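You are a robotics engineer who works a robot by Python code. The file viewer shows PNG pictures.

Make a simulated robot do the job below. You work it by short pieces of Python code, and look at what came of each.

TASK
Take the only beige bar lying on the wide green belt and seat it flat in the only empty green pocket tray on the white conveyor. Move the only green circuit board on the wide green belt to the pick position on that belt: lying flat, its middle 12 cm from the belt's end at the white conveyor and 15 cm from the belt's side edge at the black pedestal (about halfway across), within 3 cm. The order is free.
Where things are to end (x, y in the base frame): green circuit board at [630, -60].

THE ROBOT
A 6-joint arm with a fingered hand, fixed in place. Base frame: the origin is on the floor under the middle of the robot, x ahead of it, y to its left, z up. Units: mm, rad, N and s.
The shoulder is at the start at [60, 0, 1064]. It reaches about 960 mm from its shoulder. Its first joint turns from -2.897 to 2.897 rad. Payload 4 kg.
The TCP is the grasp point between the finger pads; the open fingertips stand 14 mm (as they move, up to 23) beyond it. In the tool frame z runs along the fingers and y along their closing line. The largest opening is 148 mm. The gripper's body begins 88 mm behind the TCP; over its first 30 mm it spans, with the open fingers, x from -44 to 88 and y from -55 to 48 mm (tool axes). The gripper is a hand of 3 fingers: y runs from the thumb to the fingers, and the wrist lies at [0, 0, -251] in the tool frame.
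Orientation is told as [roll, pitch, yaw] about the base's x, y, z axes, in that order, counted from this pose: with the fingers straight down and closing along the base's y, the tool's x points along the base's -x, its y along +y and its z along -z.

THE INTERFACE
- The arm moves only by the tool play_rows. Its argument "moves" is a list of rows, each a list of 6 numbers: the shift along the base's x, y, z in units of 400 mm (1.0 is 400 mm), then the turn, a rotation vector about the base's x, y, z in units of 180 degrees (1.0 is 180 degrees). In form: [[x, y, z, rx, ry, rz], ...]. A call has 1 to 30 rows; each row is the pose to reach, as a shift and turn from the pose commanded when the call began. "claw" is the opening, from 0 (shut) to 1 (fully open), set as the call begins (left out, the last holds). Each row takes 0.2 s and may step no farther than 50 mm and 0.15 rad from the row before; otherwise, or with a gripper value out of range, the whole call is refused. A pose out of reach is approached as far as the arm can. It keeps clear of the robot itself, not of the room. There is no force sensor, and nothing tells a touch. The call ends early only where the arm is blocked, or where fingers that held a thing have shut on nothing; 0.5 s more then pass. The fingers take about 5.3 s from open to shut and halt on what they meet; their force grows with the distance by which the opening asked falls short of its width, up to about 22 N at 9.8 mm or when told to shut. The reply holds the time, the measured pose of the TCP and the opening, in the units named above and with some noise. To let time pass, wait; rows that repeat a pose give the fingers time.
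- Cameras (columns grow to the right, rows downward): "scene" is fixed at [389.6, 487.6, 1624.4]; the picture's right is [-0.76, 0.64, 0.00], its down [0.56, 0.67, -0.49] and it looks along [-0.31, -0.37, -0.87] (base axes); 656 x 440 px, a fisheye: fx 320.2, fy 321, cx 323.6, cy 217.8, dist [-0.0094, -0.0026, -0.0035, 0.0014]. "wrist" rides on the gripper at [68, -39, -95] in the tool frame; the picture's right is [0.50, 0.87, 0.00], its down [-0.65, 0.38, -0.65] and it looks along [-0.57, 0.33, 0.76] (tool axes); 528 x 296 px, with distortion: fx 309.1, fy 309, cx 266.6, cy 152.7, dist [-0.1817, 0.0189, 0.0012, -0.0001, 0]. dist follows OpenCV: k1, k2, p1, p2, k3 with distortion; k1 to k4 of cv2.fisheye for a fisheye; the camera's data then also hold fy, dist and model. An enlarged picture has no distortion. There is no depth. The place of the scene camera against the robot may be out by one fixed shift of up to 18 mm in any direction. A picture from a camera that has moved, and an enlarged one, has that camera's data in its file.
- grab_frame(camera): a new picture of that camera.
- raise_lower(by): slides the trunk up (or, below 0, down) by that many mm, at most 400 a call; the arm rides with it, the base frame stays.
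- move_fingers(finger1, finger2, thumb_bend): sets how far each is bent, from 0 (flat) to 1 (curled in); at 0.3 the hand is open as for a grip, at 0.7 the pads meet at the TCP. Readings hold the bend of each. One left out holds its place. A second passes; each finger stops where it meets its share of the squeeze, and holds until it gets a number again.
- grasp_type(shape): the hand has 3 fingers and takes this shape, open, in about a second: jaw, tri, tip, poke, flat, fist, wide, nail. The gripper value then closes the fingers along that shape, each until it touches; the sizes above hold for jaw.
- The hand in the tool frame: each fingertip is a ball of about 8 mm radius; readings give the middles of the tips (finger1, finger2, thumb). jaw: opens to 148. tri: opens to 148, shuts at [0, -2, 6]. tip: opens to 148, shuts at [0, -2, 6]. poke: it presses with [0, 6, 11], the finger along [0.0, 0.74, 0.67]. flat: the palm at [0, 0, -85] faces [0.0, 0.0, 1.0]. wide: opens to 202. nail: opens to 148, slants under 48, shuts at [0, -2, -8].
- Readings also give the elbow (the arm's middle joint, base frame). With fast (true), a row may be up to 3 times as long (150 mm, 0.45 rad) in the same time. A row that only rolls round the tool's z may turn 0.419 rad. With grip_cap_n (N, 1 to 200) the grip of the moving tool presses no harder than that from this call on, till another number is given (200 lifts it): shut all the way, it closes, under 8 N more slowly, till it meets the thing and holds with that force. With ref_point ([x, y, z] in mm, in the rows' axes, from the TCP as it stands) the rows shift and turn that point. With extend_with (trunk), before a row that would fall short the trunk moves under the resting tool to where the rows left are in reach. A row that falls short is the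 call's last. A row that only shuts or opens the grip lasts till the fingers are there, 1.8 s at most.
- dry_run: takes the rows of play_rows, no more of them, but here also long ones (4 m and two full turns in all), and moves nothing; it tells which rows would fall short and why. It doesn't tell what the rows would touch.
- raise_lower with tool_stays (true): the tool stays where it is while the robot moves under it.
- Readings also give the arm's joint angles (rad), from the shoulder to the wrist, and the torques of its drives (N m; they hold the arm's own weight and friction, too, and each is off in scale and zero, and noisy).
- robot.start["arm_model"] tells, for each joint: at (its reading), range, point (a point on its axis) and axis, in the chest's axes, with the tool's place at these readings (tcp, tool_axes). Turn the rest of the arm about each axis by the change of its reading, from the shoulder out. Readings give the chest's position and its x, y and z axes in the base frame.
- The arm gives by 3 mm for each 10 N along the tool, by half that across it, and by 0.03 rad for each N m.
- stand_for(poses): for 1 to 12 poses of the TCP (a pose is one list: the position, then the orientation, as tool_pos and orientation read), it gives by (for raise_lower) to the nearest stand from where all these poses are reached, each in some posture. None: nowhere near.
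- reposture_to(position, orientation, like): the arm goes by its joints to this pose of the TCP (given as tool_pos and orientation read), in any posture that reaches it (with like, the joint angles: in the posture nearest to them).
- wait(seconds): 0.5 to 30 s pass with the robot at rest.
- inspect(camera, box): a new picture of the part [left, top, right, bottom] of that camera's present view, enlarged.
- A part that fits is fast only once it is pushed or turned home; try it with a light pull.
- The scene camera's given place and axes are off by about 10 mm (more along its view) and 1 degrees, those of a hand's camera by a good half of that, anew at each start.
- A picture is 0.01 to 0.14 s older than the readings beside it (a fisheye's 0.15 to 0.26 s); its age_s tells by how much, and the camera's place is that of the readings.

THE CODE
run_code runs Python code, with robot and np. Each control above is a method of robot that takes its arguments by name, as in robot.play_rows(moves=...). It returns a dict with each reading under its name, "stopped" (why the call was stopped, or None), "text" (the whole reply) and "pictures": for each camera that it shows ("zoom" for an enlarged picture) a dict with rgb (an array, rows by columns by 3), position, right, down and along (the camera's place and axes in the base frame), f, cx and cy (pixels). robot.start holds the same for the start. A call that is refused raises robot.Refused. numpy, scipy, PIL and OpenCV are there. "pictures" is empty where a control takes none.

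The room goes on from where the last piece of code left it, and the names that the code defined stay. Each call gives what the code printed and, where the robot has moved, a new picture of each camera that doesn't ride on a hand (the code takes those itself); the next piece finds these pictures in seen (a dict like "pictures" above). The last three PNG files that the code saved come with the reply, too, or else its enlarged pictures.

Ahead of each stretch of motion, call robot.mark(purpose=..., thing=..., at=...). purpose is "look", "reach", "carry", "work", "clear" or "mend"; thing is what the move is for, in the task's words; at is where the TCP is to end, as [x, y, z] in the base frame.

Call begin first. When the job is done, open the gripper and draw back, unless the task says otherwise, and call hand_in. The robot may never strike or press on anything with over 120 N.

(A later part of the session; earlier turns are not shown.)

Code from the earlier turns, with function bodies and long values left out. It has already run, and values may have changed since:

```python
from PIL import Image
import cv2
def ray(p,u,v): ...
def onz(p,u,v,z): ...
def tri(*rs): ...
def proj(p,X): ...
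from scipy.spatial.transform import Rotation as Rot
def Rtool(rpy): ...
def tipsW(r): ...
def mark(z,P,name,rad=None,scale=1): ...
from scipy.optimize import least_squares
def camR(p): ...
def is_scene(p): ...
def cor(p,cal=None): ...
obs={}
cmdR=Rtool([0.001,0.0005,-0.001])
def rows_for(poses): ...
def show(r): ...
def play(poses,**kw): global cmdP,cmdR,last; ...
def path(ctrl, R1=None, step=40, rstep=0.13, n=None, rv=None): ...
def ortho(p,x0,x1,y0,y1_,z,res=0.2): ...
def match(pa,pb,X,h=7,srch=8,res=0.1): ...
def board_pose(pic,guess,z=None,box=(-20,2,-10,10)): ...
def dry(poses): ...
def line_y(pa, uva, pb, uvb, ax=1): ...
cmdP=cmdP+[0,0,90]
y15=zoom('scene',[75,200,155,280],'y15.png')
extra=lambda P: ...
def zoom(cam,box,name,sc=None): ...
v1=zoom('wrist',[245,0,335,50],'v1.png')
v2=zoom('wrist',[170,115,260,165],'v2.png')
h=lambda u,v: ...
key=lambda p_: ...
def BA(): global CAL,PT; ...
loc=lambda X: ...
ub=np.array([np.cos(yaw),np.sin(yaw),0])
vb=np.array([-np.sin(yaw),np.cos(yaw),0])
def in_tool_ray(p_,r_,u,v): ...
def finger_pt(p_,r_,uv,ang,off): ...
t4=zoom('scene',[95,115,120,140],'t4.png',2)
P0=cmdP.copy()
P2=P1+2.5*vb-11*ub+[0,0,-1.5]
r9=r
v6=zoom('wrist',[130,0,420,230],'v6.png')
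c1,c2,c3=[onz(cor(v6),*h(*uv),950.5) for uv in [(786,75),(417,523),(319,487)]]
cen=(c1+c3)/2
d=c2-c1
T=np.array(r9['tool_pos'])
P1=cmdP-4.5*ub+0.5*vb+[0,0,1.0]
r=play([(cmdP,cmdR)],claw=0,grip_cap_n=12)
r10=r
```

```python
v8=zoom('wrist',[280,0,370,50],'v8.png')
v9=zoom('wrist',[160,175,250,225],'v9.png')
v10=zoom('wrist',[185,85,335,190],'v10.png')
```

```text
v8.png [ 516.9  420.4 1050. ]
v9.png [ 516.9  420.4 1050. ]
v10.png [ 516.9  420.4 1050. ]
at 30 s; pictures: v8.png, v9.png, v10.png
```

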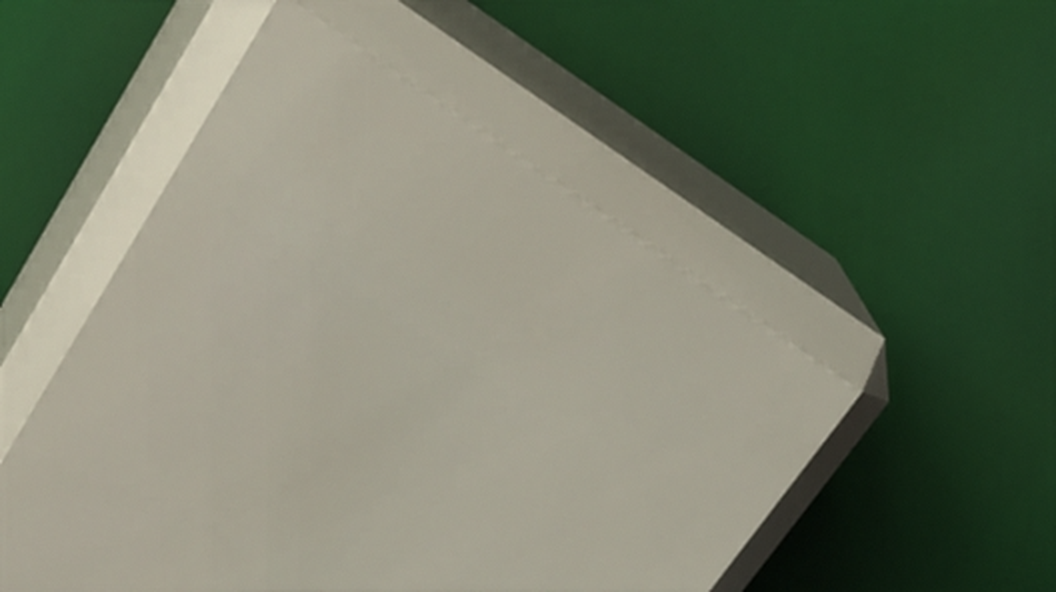

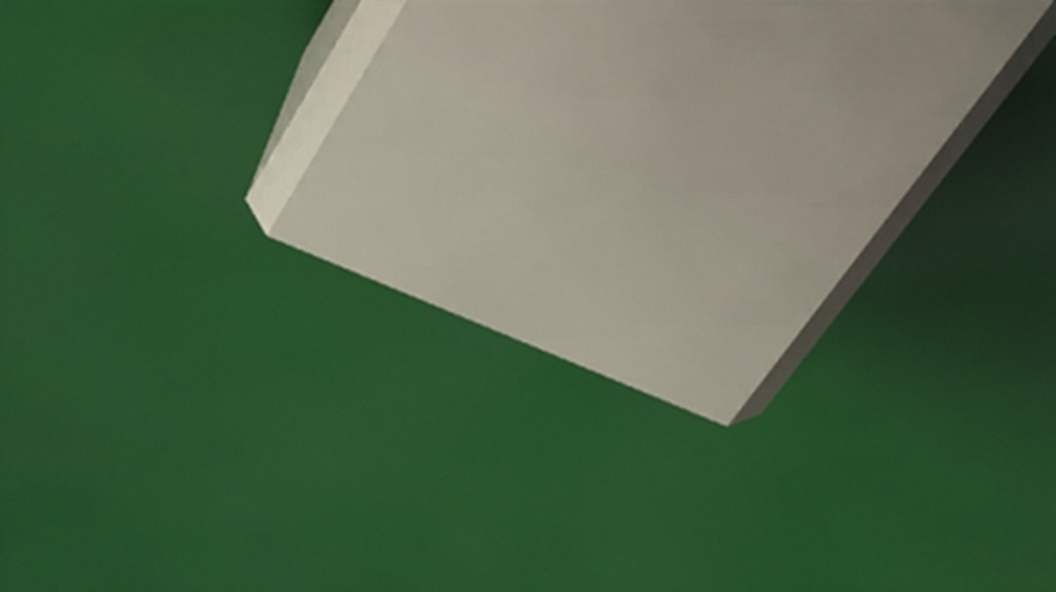

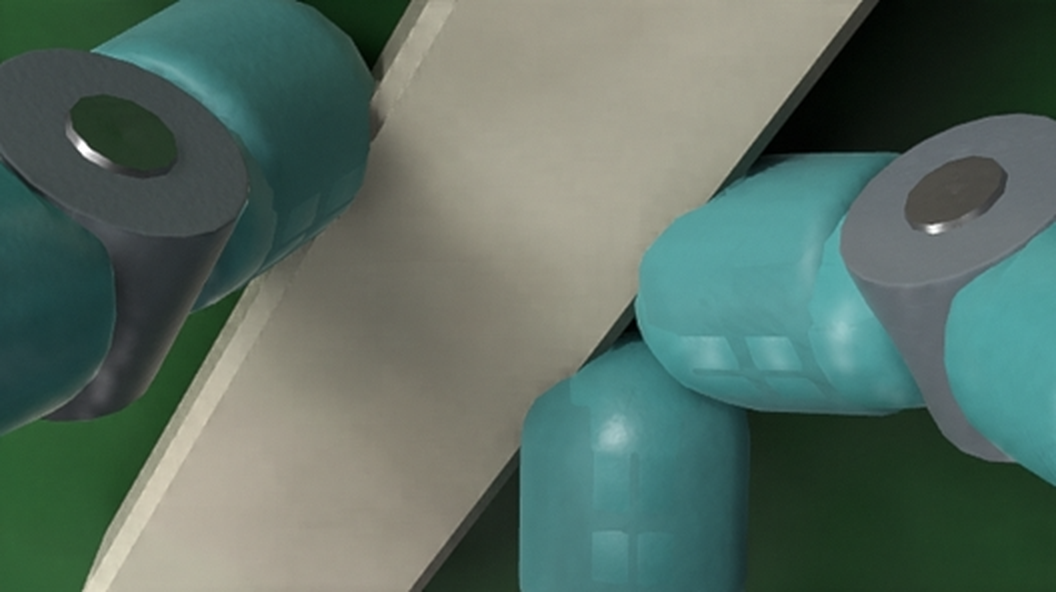

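```python
A_,B_,CH,HS=54.4,11.3,1.4,11.0
def fitbar(pts,lines,x0):
    # pts: (pic,uv,model point); lines: (pic,uv,(v,z)) on a long edge
    def res(x):
        R=Rot.from_euler('xyz',x[3:],degrees=True).as_matrix();r=[]
        for p_,uv,M in pts: r+=list(proj(cor(p_),x[:3]+R@np.array(M))[0]-uv)
        for p_,uv,(v,z) in lines:
            a,b=proj(cor(p_),np.array([x[:3]+R@[-50,v,z],x[:3]+R@[50,v,z]]));d=(b-a)/np.linalg.norm(b-a);e=np.array(uv)-a
            r.append(d[0]*e[1]-d[1]*e[0])
        return np.array(r)
    o=least_squares(res,x0);print('bar',np.round(o.x,2).tolist(),'rms',np.sqrt(np.mean(o.fun**2)).round(2));return o.x
a,b,c=A_,B_,CH
x=fitbar([(v1,h(339,8),(-a,-b,0)),(v1,h(739,254),(-a,b,0)),(v1,h(752,217),(-a-c,b,-c)),(v1,h(732,162),(-a-c,b,-HS)),(v2,h(647,476),(a,b,0)),(v2,h(300,340),(a,-b,0)),(v2,h(311,221),(a,-b-c,-HS))],[],[524,496,950,0,0,52])
x=fitbar([(v8,h(862,391),(-a,b,0)),(v8,h(885,339),(-a-c,b,-c)),(v8,h(888,402),(-a,b+c,-c)),(v8,h(835,258),(-a-c,b,-HS)),(v9,h(267,235),(a,-b,0)),(v9,h(728,426),(a,b,0)),(v9,h(245,199),(a,-b-c,-c)),(v9,h(762,413),(a,b+c,-c)),(v9,h(302,55),(a,-b-c,-HS))],[(v8,h(275,0),(-b,0)),(v8,h(0,462),(-b,0)),(v8,h(176,0),(-b-c,-HS)),(v8,h(213,0),(-b-c,-c))],[535,492,950,0,0,51])
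Rb=Rot.from_euler('xyz',x[3:],degrees=True).as_matrix();print((tipsW(r10)-x[:3])@Rb)
```

```text
bar [523.96, 497.05, 949.69, -0.15, 0.11, 52.59] rms 0.49
bar [537.01, 492.9, 950.73, 3.92, 0.06, 50.64] rms 0.68
[[ -8.1  18.6   1.3]
 [  7.   18.    1.5]
 [ -2.6 -17.7  -1.2]]
at 30 s; pictures: none, as the robot has not moved
```

```python
P1=cmdP+[0,0,-2.5]+0.5*ub
robot.mark(purpose='mend',thing='beige bar',at=[float(v) for v in P1.round()])
r=play([(cmdP,cmdR)],claw=0.32);show(r)
r=play([(P1,cmdR)]);show(r)
r=play([(cmdP,cmdR)],claw=0,grip_cap_n=5);show(r);r11=r
v8=zoom('wrist',[280,0,370,50],'v8.png')
v9=zoom('wrist',[160,175,250,225],'v9.png')
v7=zoom('wrist',[130,0,420,230],'v7.png')
```

```text
stopped None
time_s 31.6
tool_pos [529.1, 496.6, 954.7]
orientation [0.001, -0.003, 0.893]
gripper_width 48.8
bend [0.58, 0.57, 0.57]
fingertips [[26.5, 16.2, 5.8], [-27.2, 16.1, 7.0], [0.6, -31.8, 5.6]]
joint angles [-0.813, 1.161, 0.0, 0.752, -0.417, 1.454, -2.072]
joint torques [0.47, -25.96, -0.38, -6.89, 0.03, 0.06, 0.05]
chest position [0.5, 2.5, 1153.4]
stopped None
time_s 32.1
tool_pos [529.2, 497.5, 954.3]
orientation [0.001, -0.004, 0.895]
gripper_width 48.7
bend [0.58, 0.58, 0.57]
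fingertips [[27.1, 15.7, 4.6], [-27.2, 16.1, 7.0], [0.6, -31.8, 5.6]]
joint angles [-0.813, 1.161, 0.0, 0.75, -0.415, 1.45, -2.072]
joint torques [0.57, -23.25, -0.3, -5.99, 0.02, -0.04, 0.07]
chest position [0.3, 2.4, 1153.5]
stopped None
time_s 34.3
tool_pos [529.3, 497.6, 954.0]
orientation [-0.003, -0.002, 0.893]
gripper_width 35.8
bend [0.65, 0.64, 0.59]
fingertips [[14.6, 10.0, 4.8], [-17.3, 11.4, 4.1], [-0.5, -27.1, 4.8]]
joint angles [-0.813, 1.164, 0.0, 0.749, -0.419, 1.454, -2.068]
joint torques [-0.1, -24.54, -0.3, -6.11, 0.18, -0.31, 0.06]
chest position [0.2, 2.2, 1153.4]
v8.png [ 516.6  420.6 1048.6]
v9.png [ 516.6  420.6 1048.6]
v7.png [ 516.6  420.6 1048.6]
at 34 s; pictures: scene, v8.png, v9.png, v7.png
```

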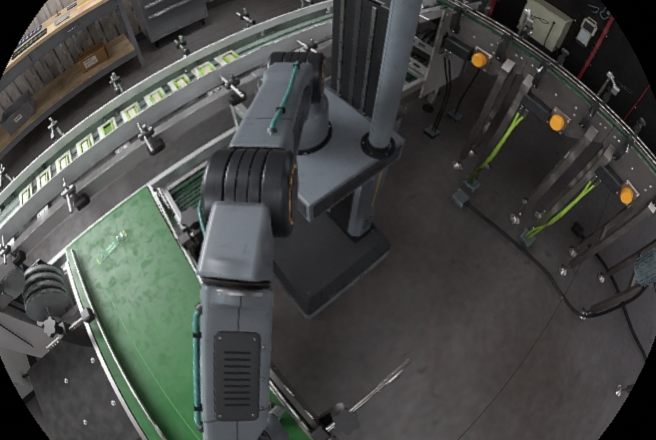

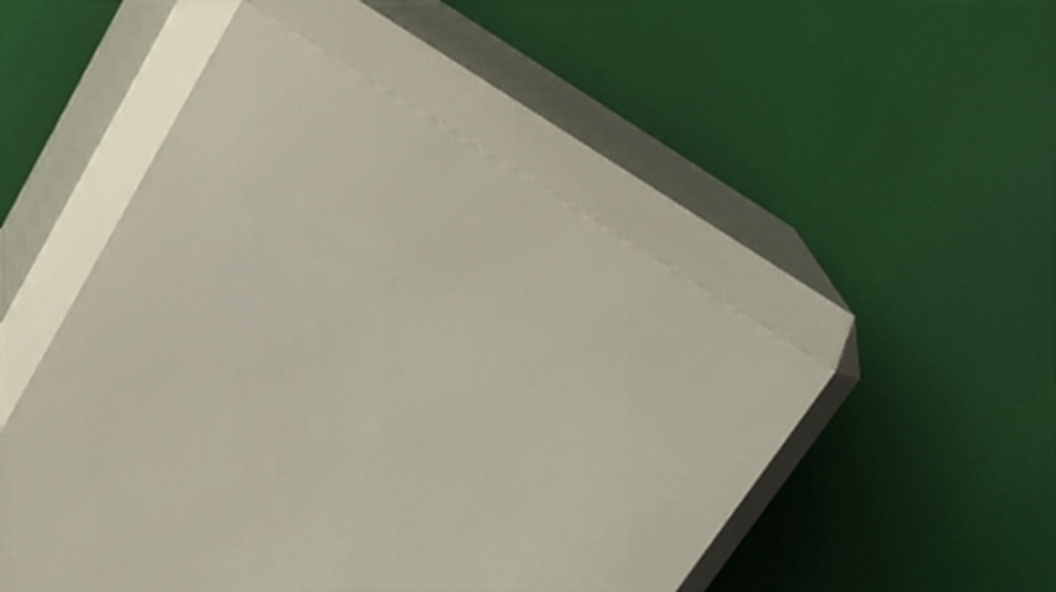

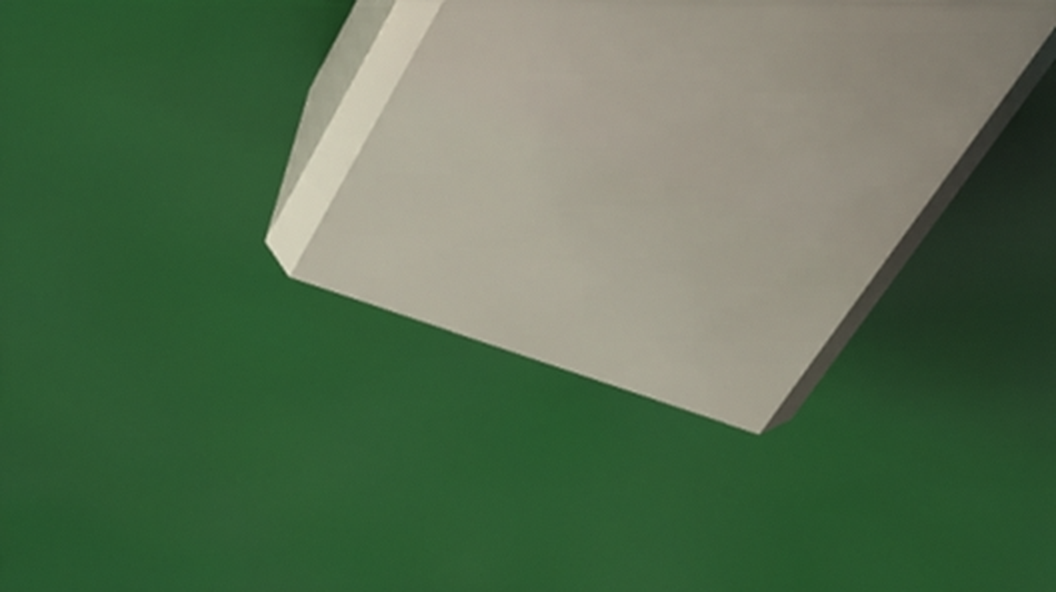

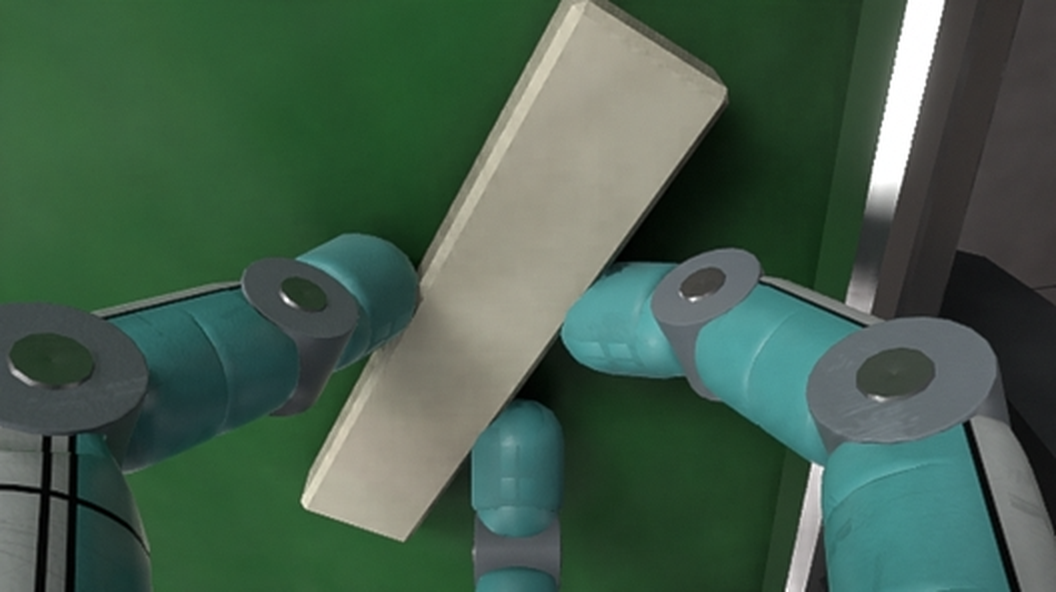

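```python
def fit2(pa,pb,A,L,Bq,x0):
    MA=[(-a,b,0),(-a-c,b,-c),(-a,b+c,-c),(-a-c,b,-HS)];MB=[(a,-b,0),(a,b,0),(a,-b-c,-c),(a,b+c,-c),(a,-b-c,-HS)];ML=[(-b,0),(-b,0),(-b-c,-HS),(-b-c,-c)]
    return fitbar([(pa,h(*u),m) for u,m in zip(A,MA)]+[(pb,h(*u),m) for u,m in zip(Bq,MB)],[(pa,h(*u),m) for u,m in zip(L,ML)],x0)
x=fit2(v8,v9,[(835,372),(854,316),(859,378),(794,228)],[(241,0),(0,430),(122,0),(178,0)],[(289,276),(759,434),(265,240),(791,419),(310,90)],x)
Rb=Rot.from_euler('xyz',x[3:],degrees=True).as_matrix();print((tipsW(r11)-x[:3])@Rb)
robot.mark(purpose='carry',thing='beige bar',at=[509,-444,978])
P0=cmdP.copy()
r=play([(P0+[0,0,dz],cmdR) for dz in (6,14,23,33)]);show(r);r12=r
v8=zoom('wrist',[280,0,370,50],'v8.png')
v9=zoom('wrist',[160,175,250,225],'v9.png')
v7=zoom('wrist',[130,0,420,230],'v7.png')
```

```text
bar [537.05, 493.28, 949.82, 0.23, -0.04, 51.89] rms 0.69
[[-15.8  18.9  -0.7]
 [ 16.1  19.9  -0. ]
 [ -1.2 -18.4  -0.5]]
stopped None
time_s 35.7
tool_pos [529.2, 497.9, 984.8]
orientation [0.002, -0.003, 0.894]
gripper_width 33.1
bend [0.65, 0.64, 0.6]
fingertips [[14.8, 9.1, 3.7], [-16.7, 8.9, 5.9], [0.3, -27.5, 6.3]]
joint angles [-0.813, 1.134, 0.0, 0.71, -0.449, 1.538, -2.103]
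joint torques [-0.05, -26.55, -0.11, -6.87, 0.08, -0.05, 0.09]
chest position [0.5, 2.6, 1153.4]
v8.png [ 518.1  419.5 1079.7]
v9.png [ 518.1  419.5 1079.7]
v7.png [ 518.1  419.5 1079.7]
at 36 s; pictures: scene, v8.png, v9.png, v7.png
```

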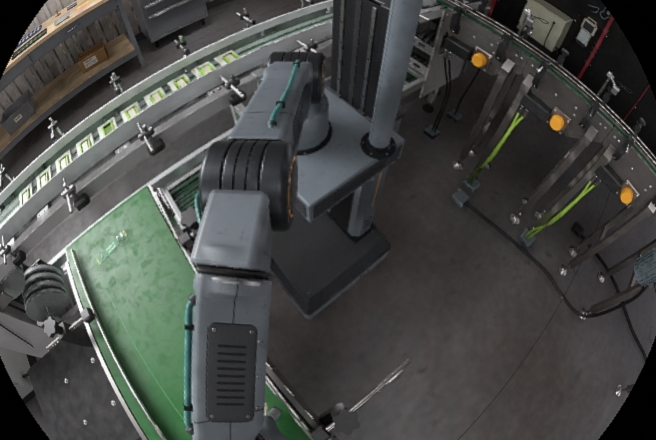

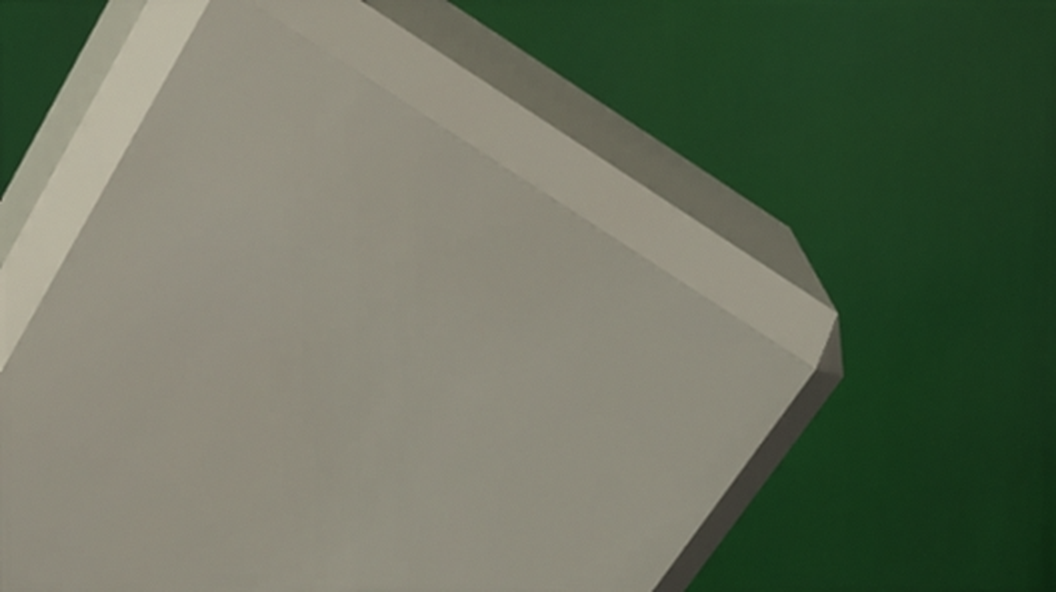

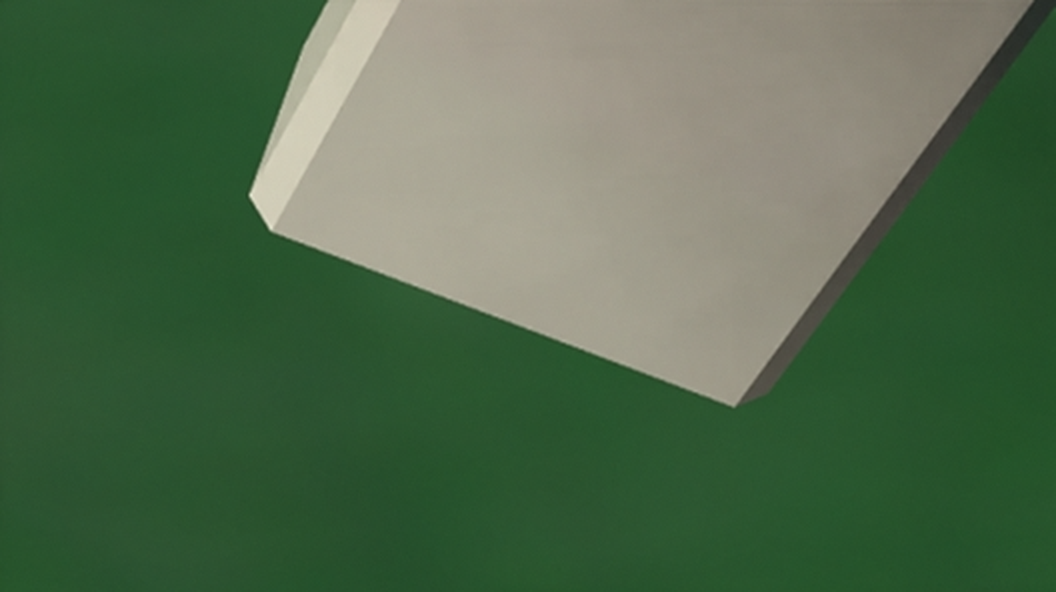

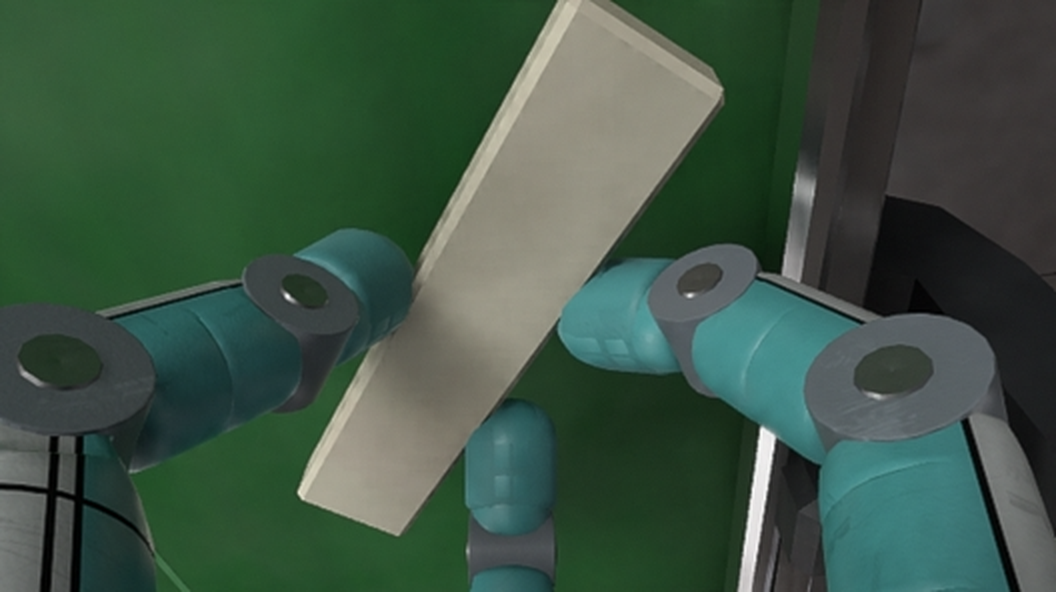

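```python
x=fit2(v8,v9,[(816,369),(837,312),(843,376),(790,227)],[(209,0),(0,373),(108,0),(147,0)],[(271,231),(735,406),(249,195),(768,393),(303,46)],x+[0,0,30,0,0,0])
def inhand(x,p_):
    # bar pose in the (given) camera frame
    Rb=Rot.from_euler('xyz',x[3:],degrees=True).as_matrix();Rc=camR(p_);return Rc.T@(x[:3]-p_['position']),Rc.T@Rb
ih=inhand(x,v8)
ps=path([[530,450,1040],[530,200,1030],[525,-120,1065]],Rtool([0,0,np.radians(-62)]),step=40);dry(ps)
r=play(ps);show(r);r13=r
v8=zoom('wrist',[280,0,370,50],'v8.png')
v9=zoom('wrist',[160,175,250,225],'v9.png')
w13=robot.grab_frame(camera='wrist')['pictures']['wrist']
Image.fromarray(w13['rgb']).resize((1056,592),Image.LANCZOS).save('w.png')
```

```text
bar [538.96, 491.9, 980.22, 2.78, 0.83, 51.68] rms 0.56
every row is in reach
fingertips at the last pose, as now bent (base frame): [[525.0, -102.0, 1062.0], [541.0, -130.0, 1061.0], [500.0, -133.0, 1060.0]]
--
stopped None
time_s 40.6
tool_pos [522.3, -119.9, 1066.9]
orientation [0.0, 0.0, -1.081]
gripper_width 34.9
bend [0.65, 0.64, 0.59]
fingertips [[16.2, 9.3, 4.4], [-16.7, 8.9, 5.9], [0.0, -27.4, 4.7]]
joint angles [0.251, 0.471, 0.0, 1.785, -0.278, 1.033, -1.018]
joint torques [0.19, -16.49, -0.33, -5.95, 0.06, 0.02, 0.08]
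chest position [0.4, -0.4, 1153.7]
v8.png [ 455.6  -77.4 1161.3]
v9.png [ 455.6  -77.4 1161.3]
at 41 s; pictures: scene, v8.png, v9.png, w.png
```

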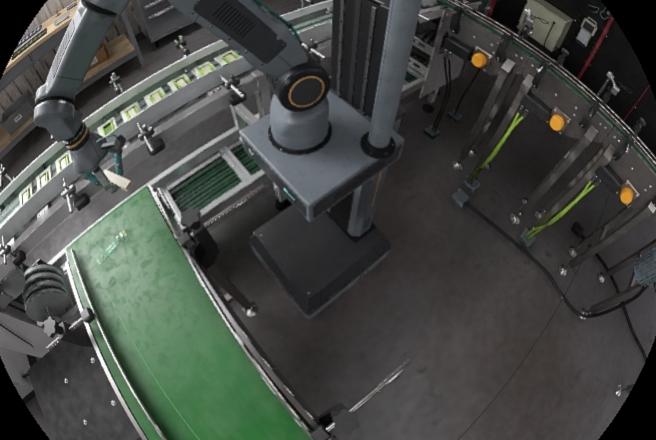

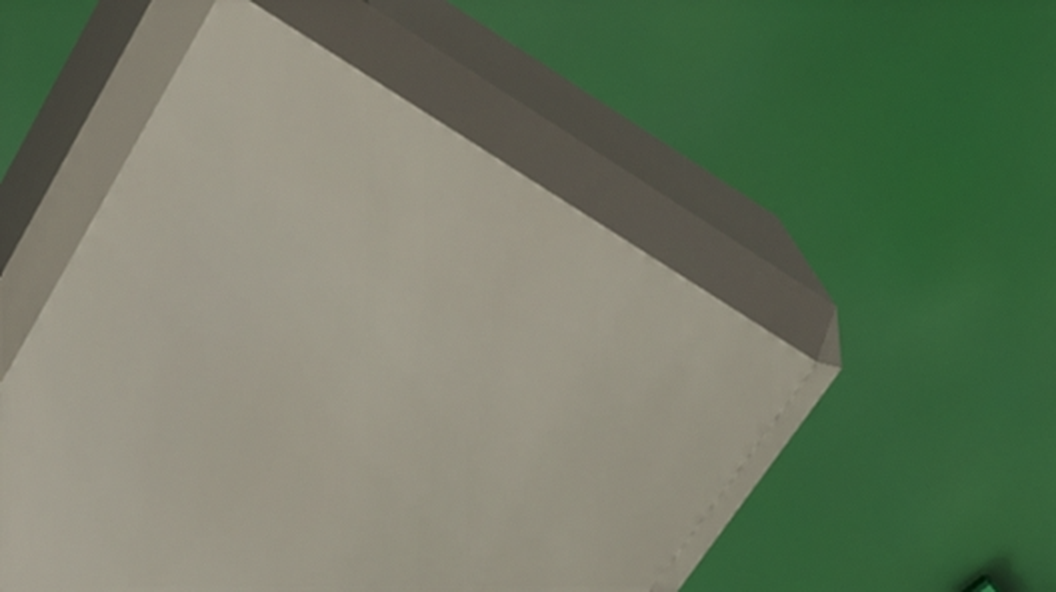

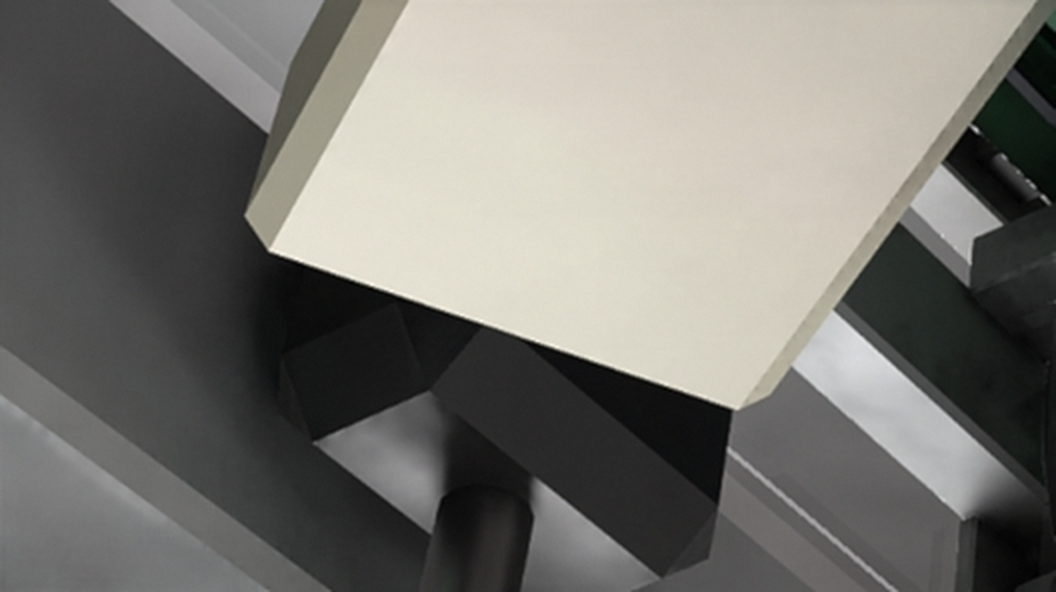

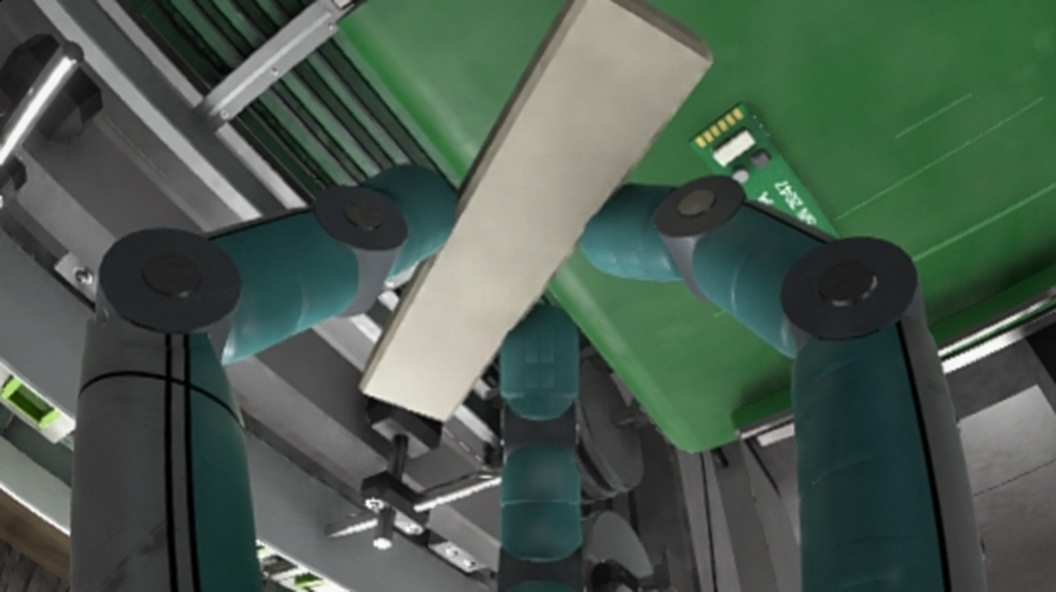

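```python
u1=zoom('wrist',[0,175,60,235],'u1.png')
u2=zoom('wrist',[0,100,80,180],'u2.png')
u3=zoom('scene',[75,140,145,200],'u3.png')
```

```text
u1.png [ 455.6  -77.4 1161.3]
u2.png [ 455.6  -77.4 1161.3]
u3.png [ 389.6  487.6 1624.4]
at 41 s; pictures: u1.png, u2.png, u3.png
```

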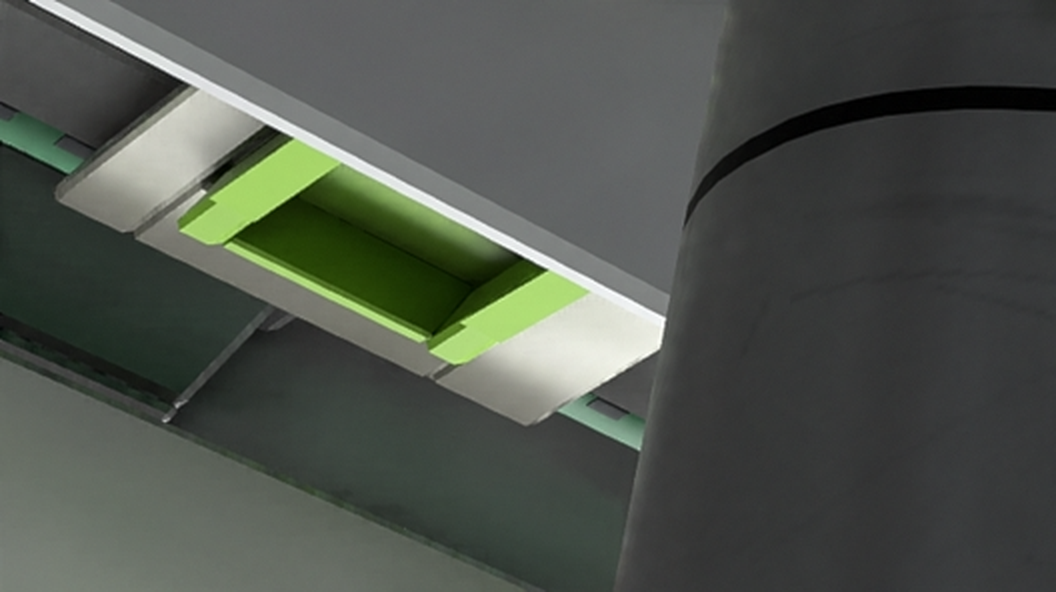

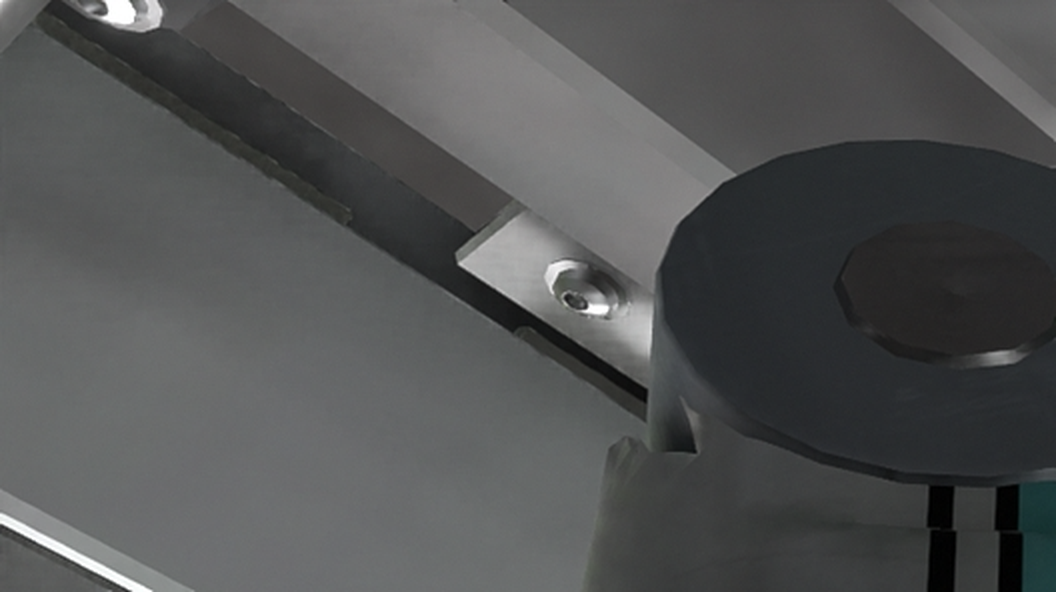

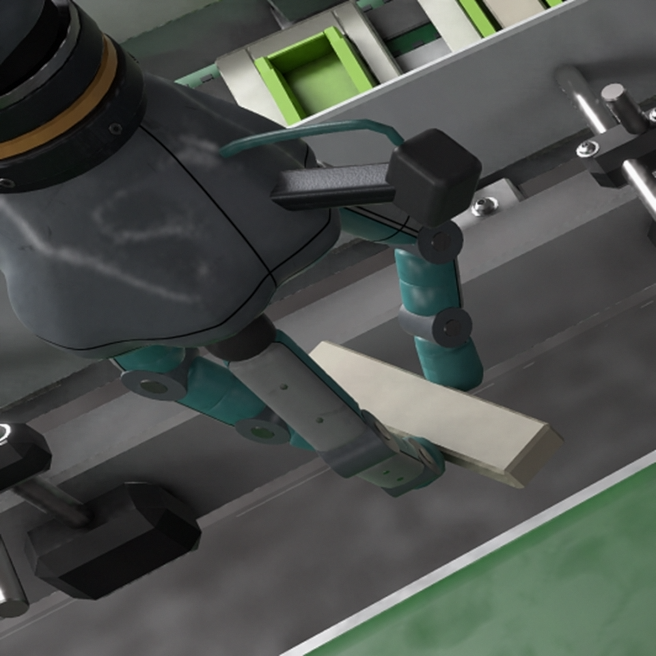

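```python
obs['pXo']=[(u1,h(459,365),1.5),(t4,h(511,651),1.5)]
obs['pXi']=[(u1,h(428,348),1.5),(t4,h(537,639),1.5)]
obs['pxi']=[(u1,h(211,246),1.5),(t4,h(717,558),1.5)]
obs['pxo']=[(u1,h(178,229),1.5),(t4,h(743,547),1.5)]
obs['fl']=[(u1,h(474,287),1.5),(t4,h(597,692),1.5)]
obs['scr']=[(u2,h(574,300),1.5),(t4,h(1191,1071),1.5)]
obs['e0']=[(w13,h(743,102),1),(y15,(468,287),1.5)]
obs['e1']=[(w13,h(688,140),1),(y15,(436,255),1.5)]
ex0=extra
extra=lambda P:ex0(P)+[(P[n][2]-P['b0'][2])/0.2 for n in ('e0','e1')]+[(P[n][2]-P['pXo'][2])/0.2 for n in ('pXi','pxi','pxo')]
o=BA()
print('near wall inner',line_y(u1,h(450,222),t4,h(700,804),0),'outer',line_y(u1,h(450,210),t4,h(700,813),0))
```

```text
cal [-6.45, 8.41, 43.3, -0.91, 0.47, -0.7, -0.71, 1.23, -2.47, 0.1, -0.49, 0.38] 
sd [2.2 2.2 1.8 0.2 0.2 0.2 0.8 0.9 1.1 0.1 0.1 0.1] cost 13.9068172320319 n 79
b0 [488.2  14.2 941.8] [0.8 0.9 1.2]
b1 [488.4  39.9 941.8] [0.8 0.9 1.2]
b2 [597.8  39.6 941.8] [0.9 0.9 1.2]
b3 [598.5  14.6 941.8] [1.  1.  1.2]
bar0 [499.1 447.3 951.4] [0.9 1.  2.1]
bar1 [481.3 460.9 951.5] [1.  1.  2.1]
t0 [533.1  26.  941.8] [0.7 0.7 1.2]
t1 [542.1  26.6 941.8] [0.7 0.7 1.2]
t2 [555.   25.5 941.8] [0.7 0.8 1.2]
u0 [563.2 -69.7 941.8] [0.8 0.8 1.2]
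u1 [571.2 -68.1 941.8] [0.8 0.8 1.2]
bar2 [547.  546.7 951.4] [1.2 1.5 2.1]
bar3 [564.8 533.2 951.4] [1.2 1.5 2.1]
pXo [ 532.4 -576.4  920.8] [1.8 7.1 4. ]
pXi [ 527.4 -576.4  920.8] [1.8 7.1 4. ]
pxi [ 494.5 -577.2  920.8] [1.6 7.2 4. ]
pxo [ 489.7 -577.1  920.8] [1.6 7.2 4. ]
fl [ 525.3 -568.3  912.5] [1.9 9.2 5.4]
scr [ 478.8 -443.4  884.5] [ 2.2 21.5 16.5]
e0 [572.3 -58.4 941.8] [0.9 1.  1.2]
e1 [577.  -83.6 941.8] [0.9 1.  1.2]
[[ 0.1 -0.4  0.4  0.  -0.  -0. ]
 [ 0.1  0.3  0.1 -0.   0.   0. ]
 [ 0.2 -0.1  0.   0.   0.   0. ]
 [-0.4 -0.5 -0.5  0.  -0.   0. ]
 [ 0.   0.3 -0.1 -0.  -0.  -0. ]
 [-0.1  0.4  0.1 -0.  -0.  -0. ]]
near wall inner [ 498.5 -430.2  977.5] outer [ 497.5 -429.4  976.7]
at 41 s; pictures: none, as the robot has not moved
```

```python
def simcam(P,R):
    Rt=Rtool(r13['orientation']);q=dict(w13);D=R@Rt.T
    q['position']=np.array(P)+R@[68,-39,-95.]
    for k in ('right','down','along'): q[k]=D@w13[k]
    return cor(q)
im=cv2.resize(w13['rgb'],None,fx=2,fy=2)
for P,col in [((528,-450,1030),(255,0,0)),((528,-470,1020),(255,255,0)),((518,-513,990),(0,255,255)),((520,-513,945),(255,0,255))]:
    q=simcam(P,Rtool([0,0,-np.pi/2]))
    pts=np.array([[490,-577,921],[532,-577,921],[532,-513,921],[532,-450,921],[490,-450,921],[490,-513,921.]])
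    cv2.polylines(im,[(proj(q,pts)*2).astype(np.int32)],True,col,1)
Image.fromarray(im).save('sim.png')
```

```text
at 41 s; pictures: sim.png
```

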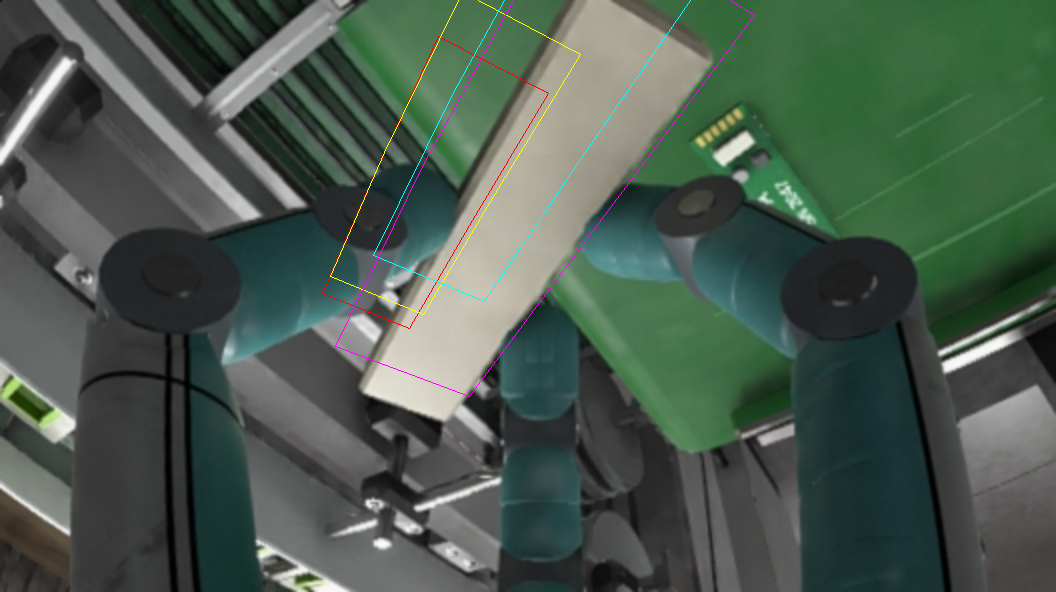

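```python
robot.mark(purpose='carry',thing='beige bar',at=[520,-513,936])
ps=path([[540,-330,1070],[545,-440,1035]],Rtool([0,0,-np.pi/2]),step=38);dry(ps)
r=play(ps);show(r);r14=r
w14=robot.grab_frame(camera='wrist')['pictures']['wrist']
mark(cor(w14),np.array([PT[n] for n in ('pXo','pXi','pxi','pxo')]),'w.png',None,2)
```

```text
every row is in reach
fingertips at the last pose, as now bent (base frame): [[553.0, -424.0, 1031.0], [554.0, -457.0, 1031.0], [516.0, -440.0, 1031.0]]
--
stopped None
time_s 44.0
tool_pos [544.8, -441.7, 1036.9]
orientation [0.0, -0.002, -1.565]
gripper_width 34.9
bend [0.65, 0.64, 0.59]
fingertips [[16.2, 9.3, 4.4], [-16.7, 8.9, 5.9], [0.0, -27.4, 4.7]]
joint angles [0.737, 0.972, 0.0, 0.894, -0.443, 1.513, -1.18]
joint torques [0.22, -24.4, -0.14, -7.35, -0.06, 0.16, 0.01]
chest position [0.4, -0.8, 1154.3]
at 44 s; pictures: scene, w.png
```

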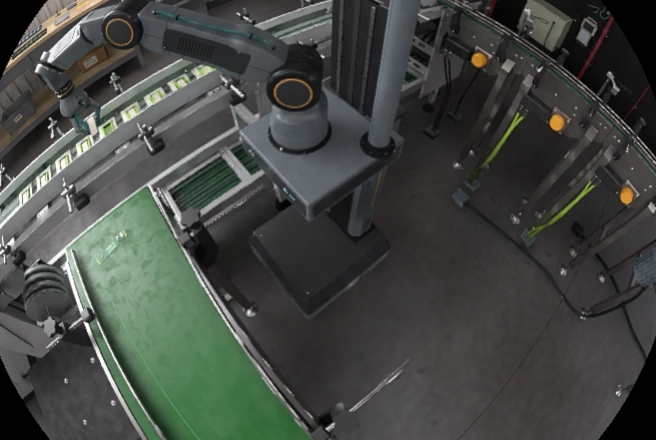

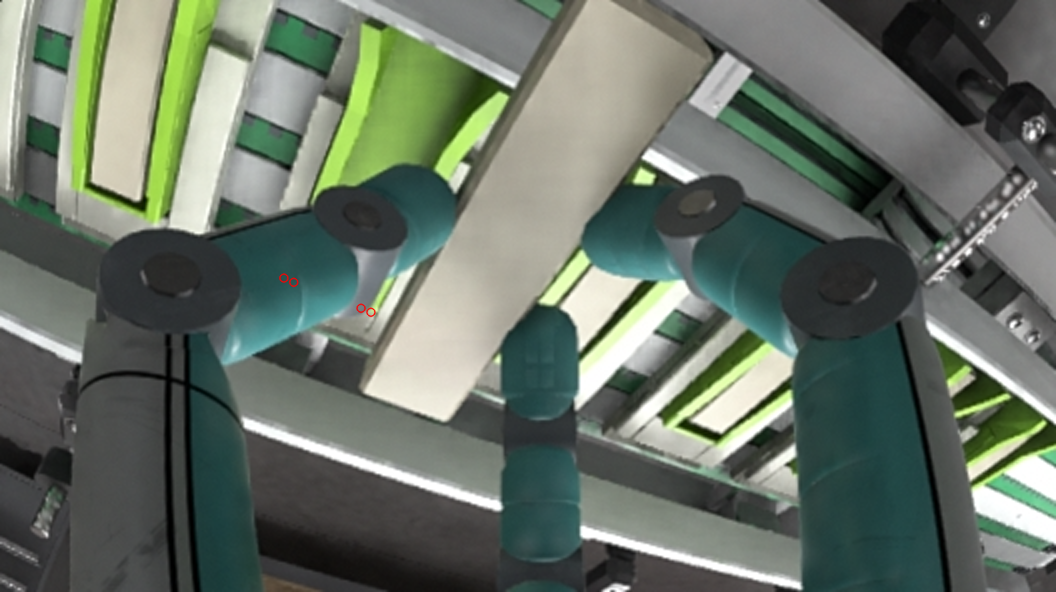

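```python
u4=zoom('wrist',[140,0,270,110],'u4.png')
u5=zoom('wrist',[10,0,140,125],'u5.png')
u6=zoom('wrist',[140,125,215,185],'u6.png')
```

```text
u4.png [ 507.1 -374.6 1132. ]
u5.png [ 507.1 -374.6 1132. ]
u6.png [ 507.1 -374.6 1132. ]
at 44 s; pictures: u4.png, u5.png, u6.png
```

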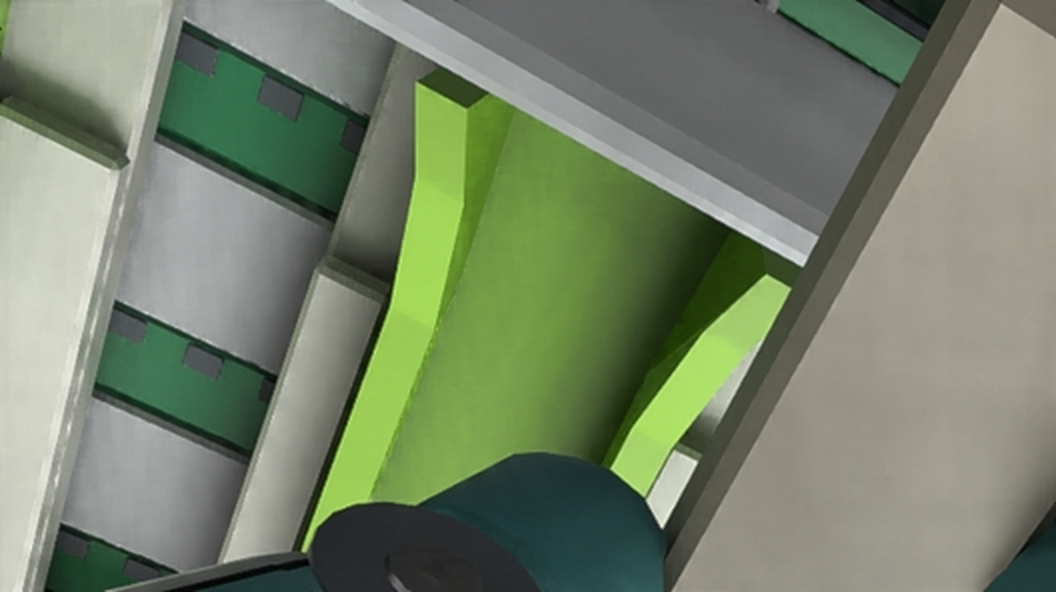

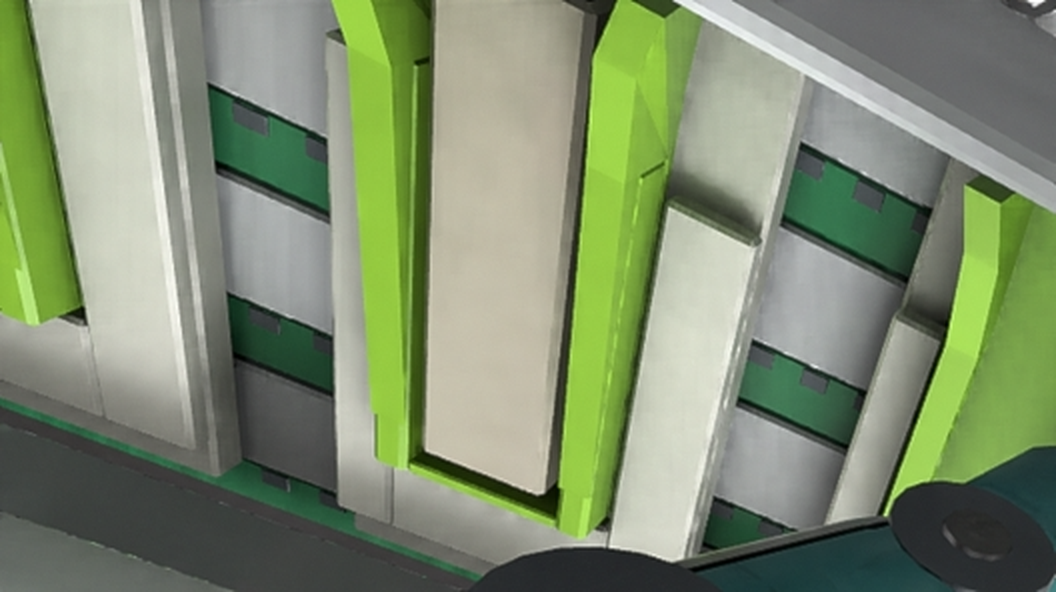

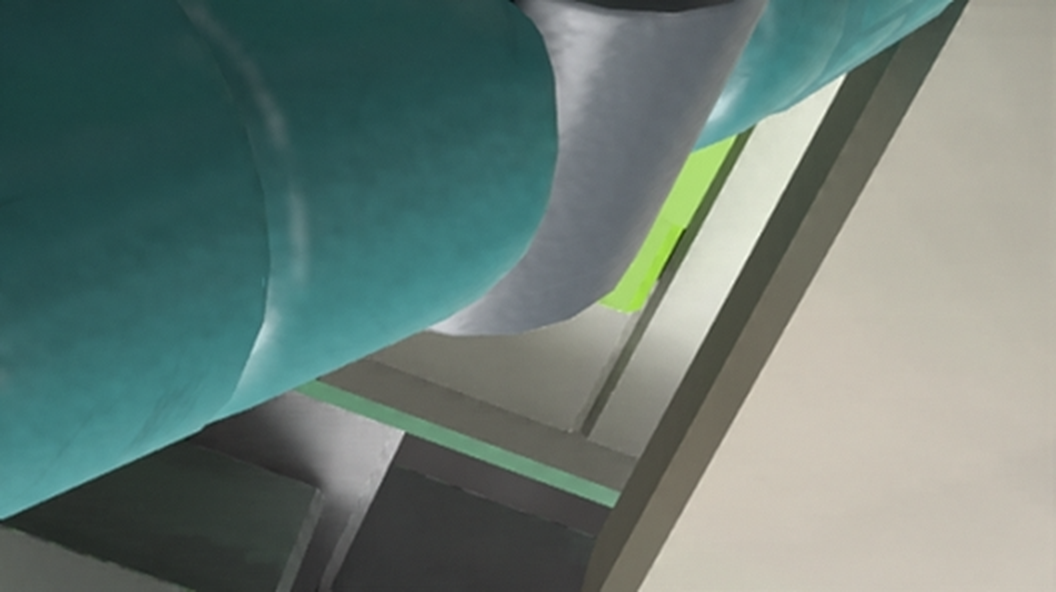

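```python
u7=zoom('wrist',[20,70,110,120],'u7.png')
u8=zoom('wrist',[305,170,400,235],'u8.png')
u9=zoom('scene',[122,88,165,125],'u9.png',2)
```

```text
u7.png [ 507.1 -374.6 1132. ]
u8.png [ 507.1 -374.6 1132. ]
u9.png [ 389.6  487.6 1624.4]
at 44 s; pictures: u7.png, u8.png, u9.png
```

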